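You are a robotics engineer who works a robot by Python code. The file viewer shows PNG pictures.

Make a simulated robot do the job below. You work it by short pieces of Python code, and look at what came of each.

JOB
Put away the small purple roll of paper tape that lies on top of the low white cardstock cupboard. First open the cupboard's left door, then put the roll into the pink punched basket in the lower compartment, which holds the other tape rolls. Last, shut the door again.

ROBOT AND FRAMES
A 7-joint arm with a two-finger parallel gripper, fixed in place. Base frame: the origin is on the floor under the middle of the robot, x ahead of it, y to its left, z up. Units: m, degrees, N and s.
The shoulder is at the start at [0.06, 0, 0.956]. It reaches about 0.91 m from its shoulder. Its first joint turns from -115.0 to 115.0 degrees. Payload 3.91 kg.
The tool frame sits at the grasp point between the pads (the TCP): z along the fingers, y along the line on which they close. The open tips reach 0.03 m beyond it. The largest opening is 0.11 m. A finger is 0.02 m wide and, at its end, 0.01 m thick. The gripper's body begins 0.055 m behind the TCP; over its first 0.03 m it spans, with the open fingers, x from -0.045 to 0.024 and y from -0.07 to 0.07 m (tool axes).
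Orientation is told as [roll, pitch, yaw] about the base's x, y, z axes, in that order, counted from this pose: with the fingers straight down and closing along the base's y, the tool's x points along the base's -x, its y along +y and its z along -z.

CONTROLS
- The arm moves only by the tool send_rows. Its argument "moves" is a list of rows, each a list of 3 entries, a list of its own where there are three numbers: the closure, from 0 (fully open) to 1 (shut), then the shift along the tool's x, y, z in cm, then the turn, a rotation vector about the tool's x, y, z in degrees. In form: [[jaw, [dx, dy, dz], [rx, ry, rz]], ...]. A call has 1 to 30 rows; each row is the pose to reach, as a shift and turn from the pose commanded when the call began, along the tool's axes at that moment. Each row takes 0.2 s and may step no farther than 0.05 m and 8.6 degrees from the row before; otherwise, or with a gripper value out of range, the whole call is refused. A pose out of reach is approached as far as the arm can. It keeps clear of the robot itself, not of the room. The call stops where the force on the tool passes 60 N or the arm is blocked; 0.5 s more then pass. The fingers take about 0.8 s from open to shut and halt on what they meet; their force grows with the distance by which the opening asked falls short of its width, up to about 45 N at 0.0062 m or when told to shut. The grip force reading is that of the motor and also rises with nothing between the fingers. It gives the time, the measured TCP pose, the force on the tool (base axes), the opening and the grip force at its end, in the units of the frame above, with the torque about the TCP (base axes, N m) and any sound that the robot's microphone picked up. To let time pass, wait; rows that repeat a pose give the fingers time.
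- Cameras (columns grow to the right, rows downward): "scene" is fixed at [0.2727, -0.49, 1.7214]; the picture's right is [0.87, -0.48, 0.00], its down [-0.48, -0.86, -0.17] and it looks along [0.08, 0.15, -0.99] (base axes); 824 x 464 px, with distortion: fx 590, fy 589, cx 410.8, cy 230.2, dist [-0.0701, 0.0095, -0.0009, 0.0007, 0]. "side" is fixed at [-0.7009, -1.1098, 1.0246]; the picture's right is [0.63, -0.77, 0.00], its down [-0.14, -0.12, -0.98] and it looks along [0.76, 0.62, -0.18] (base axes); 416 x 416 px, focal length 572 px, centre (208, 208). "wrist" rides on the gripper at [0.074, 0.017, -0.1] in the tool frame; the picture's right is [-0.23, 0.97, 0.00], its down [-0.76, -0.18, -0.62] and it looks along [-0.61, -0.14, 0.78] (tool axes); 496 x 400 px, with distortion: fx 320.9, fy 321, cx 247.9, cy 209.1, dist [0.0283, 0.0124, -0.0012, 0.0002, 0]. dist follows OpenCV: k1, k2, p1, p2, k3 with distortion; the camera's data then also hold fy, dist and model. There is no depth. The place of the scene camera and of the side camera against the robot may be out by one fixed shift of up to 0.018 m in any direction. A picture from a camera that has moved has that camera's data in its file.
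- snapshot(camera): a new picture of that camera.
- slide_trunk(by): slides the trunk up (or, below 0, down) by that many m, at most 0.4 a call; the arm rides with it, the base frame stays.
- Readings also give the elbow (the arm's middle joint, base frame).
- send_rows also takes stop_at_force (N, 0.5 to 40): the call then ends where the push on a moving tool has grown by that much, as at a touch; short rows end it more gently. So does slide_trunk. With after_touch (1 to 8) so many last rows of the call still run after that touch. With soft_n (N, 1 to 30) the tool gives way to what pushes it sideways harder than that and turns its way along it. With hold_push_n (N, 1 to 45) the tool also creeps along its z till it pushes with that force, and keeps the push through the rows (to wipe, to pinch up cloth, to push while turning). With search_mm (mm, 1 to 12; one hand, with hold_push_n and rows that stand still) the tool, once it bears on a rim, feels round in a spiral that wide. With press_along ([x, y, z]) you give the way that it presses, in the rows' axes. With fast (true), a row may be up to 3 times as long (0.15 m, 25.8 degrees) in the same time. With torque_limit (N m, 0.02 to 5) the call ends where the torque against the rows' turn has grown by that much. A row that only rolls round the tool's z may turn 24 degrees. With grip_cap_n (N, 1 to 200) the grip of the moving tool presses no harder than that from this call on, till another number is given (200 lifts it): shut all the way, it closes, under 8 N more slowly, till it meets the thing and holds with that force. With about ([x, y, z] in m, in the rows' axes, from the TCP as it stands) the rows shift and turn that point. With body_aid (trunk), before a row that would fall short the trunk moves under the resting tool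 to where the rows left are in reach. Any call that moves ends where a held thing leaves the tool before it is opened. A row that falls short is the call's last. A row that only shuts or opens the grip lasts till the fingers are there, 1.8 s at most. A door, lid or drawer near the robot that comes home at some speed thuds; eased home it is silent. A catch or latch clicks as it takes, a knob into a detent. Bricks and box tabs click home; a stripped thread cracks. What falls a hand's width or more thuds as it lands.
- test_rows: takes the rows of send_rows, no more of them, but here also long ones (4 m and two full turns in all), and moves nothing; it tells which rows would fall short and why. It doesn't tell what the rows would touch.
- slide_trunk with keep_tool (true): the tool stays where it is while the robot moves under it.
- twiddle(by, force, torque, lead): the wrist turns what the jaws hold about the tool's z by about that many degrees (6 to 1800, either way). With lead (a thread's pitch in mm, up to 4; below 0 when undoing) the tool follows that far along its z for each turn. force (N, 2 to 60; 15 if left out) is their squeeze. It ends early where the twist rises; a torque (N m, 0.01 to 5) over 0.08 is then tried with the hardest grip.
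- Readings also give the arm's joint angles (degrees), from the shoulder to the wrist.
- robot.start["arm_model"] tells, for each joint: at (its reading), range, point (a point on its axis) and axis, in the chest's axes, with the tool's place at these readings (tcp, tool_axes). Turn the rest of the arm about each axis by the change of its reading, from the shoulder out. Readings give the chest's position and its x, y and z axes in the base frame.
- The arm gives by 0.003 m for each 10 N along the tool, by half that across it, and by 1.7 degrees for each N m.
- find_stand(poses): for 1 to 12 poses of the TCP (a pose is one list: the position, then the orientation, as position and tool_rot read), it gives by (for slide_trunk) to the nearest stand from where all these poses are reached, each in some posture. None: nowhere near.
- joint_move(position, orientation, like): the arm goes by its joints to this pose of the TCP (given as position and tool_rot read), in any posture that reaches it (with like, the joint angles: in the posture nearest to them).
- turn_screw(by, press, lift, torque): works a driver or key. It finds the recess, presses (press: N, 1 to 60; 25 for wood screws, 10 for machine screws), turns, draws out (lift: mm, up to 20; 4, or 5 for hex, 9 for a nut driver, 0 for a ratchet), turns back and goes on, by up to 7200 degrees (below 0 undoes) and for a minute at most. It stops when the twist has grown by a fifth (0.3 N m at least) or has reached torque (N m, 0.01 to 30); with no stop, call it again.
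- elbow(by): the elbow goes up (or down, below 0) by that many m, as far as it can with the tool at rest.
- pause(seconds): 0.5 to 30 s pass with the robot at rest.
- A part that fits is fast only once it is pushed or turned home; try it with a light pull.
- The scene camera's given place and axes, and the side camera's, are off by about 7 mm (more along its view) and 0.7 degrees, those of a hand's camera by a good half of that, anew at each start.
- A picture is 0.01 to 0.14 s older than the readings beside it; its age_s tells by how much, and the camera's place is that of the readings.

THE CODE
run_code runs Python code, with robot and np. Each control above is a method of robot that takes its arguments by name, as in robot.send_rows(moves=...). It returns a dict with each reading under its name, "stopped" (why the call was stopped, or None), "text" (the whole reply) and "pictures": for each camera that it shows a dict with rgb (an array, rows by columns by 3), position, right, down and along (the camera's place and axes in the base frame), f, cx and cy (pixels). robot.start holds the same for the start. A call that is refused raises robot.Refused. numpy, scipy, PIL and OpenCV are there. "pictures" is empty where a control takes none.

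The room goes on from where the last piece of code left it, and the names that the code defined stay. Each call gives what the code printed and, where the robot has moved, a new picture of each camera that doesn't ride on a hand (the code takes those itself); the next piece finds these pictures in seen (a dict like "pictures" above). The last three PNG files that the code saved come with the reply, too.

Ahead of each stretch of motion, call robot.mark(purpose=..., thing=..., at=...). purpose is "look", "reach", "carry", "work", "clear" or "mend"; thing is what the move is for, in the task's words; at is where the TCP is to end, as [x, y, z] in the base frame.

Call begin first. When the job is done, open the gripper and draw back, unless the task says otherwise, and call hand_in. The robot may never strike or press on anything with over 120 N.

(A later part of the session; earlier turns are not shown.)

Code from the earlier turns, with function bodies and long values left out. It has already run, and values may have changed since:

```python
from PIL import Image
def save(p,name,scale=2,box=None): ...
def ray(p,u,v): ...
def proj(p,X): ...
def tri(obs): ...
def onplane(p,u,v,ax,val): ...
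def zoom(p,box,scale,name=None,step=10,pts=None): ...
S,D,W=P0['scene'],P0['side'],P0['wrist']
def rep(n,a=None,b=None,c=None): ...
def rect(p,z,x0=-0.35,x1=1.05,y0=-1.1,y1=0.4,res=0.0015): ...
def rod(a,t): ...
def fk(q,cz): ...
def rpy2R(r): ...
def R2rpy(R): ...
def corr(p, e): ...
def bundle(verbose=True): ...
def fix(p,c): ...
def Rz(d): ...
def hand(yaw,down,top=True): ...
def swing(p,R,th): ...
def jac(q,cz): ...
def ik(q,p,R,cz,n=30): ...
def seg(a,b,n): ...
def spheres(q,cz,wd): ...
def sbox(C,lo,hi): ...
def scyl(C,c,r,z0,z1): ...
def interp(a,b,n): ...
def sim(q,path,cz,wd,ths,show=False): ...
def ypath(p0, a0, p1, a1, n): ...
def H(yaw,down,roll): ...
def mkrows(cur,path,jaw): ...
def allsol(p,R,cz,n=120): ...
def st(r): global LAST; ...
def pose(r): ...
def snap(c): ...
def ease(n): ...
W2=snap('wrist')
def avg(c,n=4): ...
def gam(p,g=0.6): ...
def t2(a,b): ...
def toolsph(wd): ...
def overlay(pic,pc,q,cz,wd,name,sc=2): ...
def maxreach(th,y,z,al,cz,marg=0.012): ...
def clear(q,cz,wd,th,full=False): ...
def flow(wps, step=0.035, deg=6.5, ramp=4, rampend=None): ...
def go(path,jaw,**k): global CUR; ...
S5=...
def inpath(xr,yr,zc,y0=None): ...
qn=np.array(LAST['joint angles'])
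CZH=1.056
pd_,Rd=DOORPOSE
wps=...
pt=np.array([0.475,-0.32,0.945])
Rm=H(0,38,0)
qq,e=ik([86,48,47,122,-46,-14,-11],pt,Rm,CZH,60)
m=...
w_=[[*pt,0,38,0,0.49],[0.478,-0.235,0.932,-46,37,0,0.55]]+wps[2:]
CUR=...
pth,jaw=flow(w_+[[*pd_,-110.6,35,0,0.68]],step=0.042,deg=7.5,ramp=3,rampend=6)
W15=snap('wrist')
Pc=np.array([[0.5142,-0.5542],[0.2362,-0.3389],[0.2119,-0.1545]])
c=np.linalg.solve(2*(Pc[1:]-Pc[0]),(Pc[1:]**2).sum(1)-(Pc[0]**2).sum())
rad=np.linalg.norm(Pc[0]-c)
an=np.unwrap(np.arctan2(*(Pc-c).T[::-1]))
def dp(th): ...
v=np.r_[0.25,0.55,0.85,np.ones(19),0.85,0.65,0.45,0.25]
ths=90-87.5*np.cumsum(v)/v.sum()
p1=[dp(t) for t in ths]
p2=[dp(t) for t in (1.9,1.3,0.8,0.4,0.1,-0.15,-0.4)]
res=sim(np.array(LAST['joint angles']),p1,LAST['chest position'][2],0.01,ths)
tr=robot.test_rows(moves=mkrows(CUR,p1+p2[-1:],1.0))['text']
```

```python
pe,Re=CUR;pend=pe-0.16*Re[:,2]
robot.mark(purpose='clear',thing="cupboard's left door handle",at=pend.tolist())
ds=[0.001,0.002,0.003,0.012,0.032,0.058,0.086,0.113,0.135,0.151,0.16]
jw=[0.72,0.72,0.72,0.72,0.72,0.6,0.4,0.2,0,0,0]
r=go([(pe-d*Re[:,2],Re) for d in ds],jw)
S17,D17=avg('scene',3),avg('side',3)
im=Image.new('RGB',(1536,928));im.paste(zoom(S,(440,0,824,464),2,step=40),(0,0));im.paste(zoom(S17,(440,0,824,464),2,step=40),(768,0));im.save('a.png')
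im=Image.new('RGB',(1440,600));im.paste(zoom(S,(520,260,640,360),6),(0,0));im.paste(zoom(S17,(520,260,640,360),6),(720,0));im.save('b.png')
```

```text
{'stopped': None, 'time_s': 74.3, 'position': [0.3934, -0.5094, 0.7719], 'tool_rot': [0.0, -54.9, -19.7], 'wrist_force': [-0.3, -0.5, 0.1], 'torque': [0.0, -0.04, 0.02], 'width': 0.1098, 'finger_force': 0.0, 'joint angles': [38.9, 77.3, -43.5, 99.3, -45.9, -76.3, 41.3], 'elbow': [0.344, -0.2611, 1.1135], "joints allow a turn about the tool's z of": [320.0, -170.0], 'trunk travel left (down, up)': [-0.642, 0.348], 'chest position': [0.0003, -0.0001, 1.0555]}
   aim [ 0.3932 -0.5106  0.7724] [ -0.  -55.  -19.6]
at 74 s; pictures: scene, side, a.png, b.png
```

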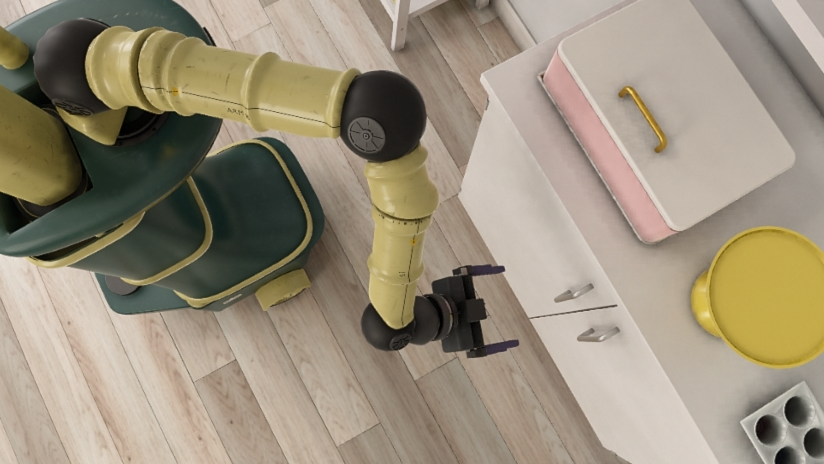

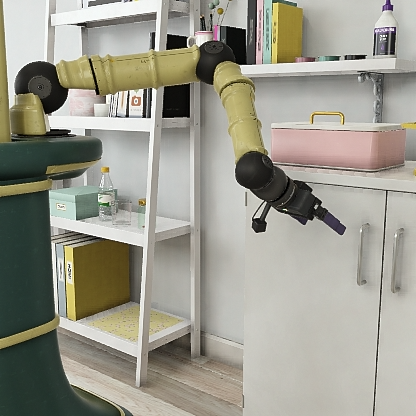

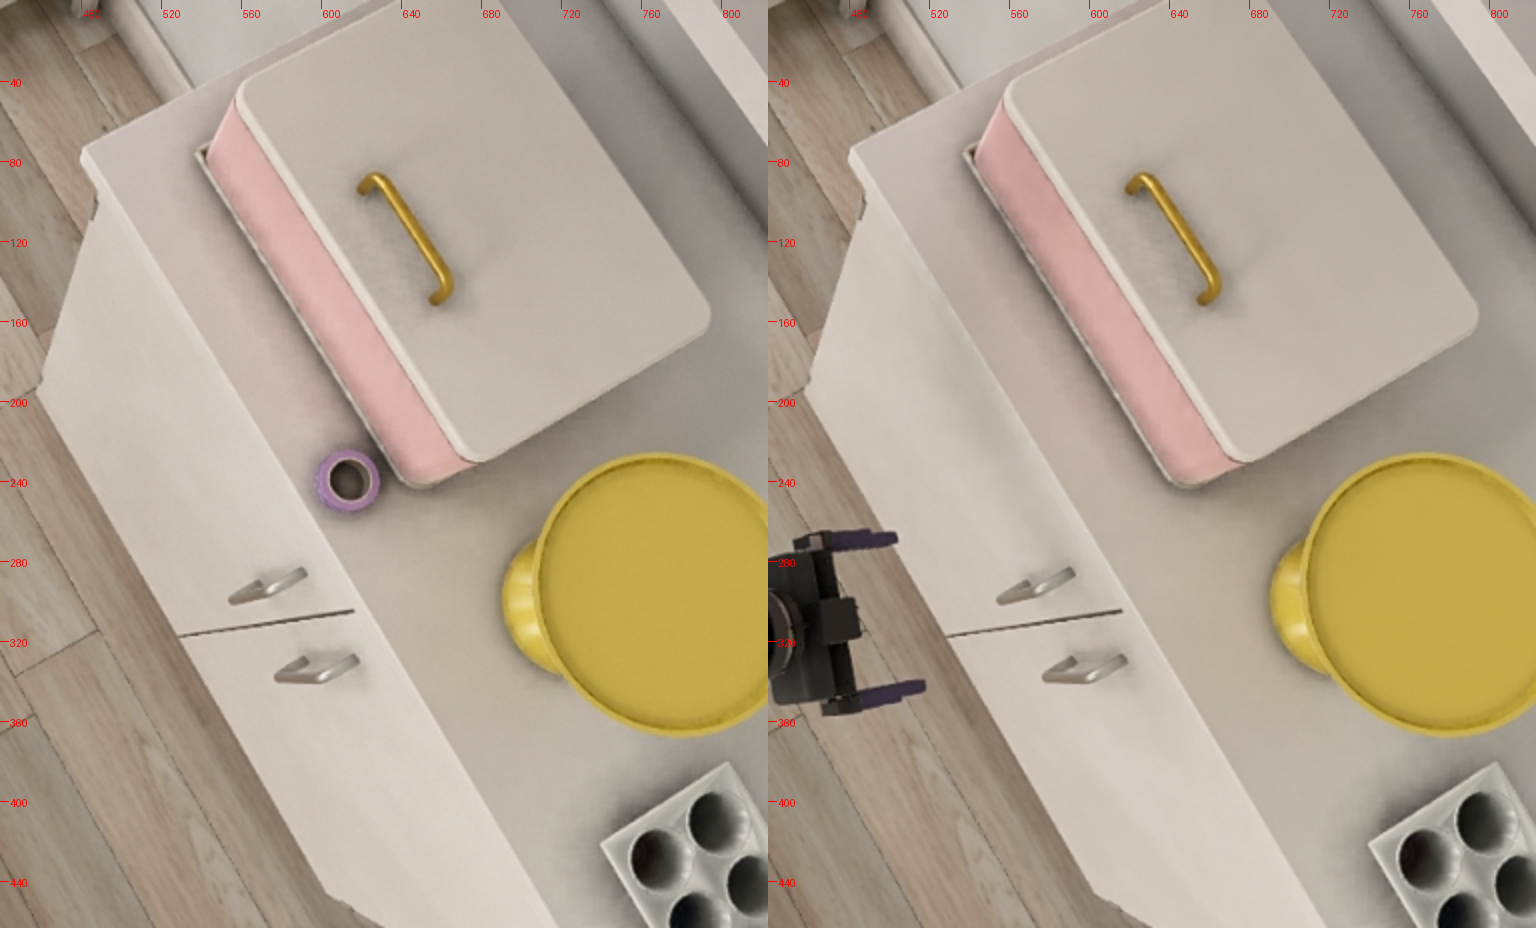

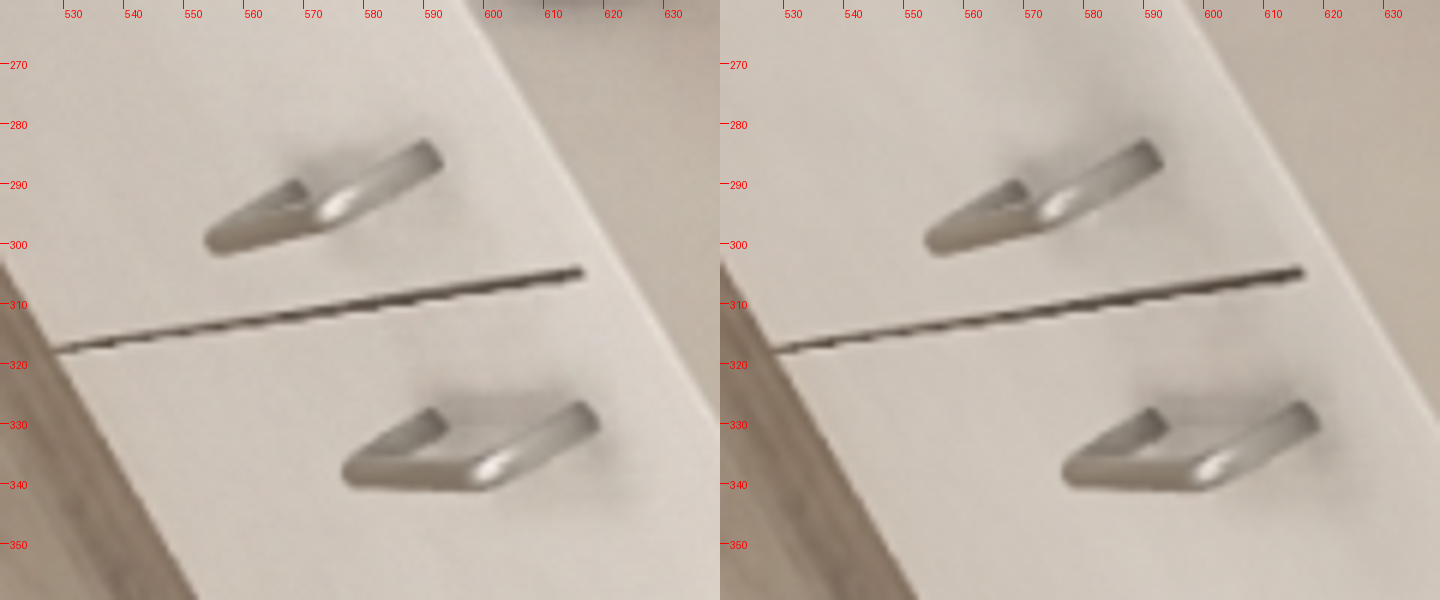

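Request:
hand_in()

```text
Handed in.
```

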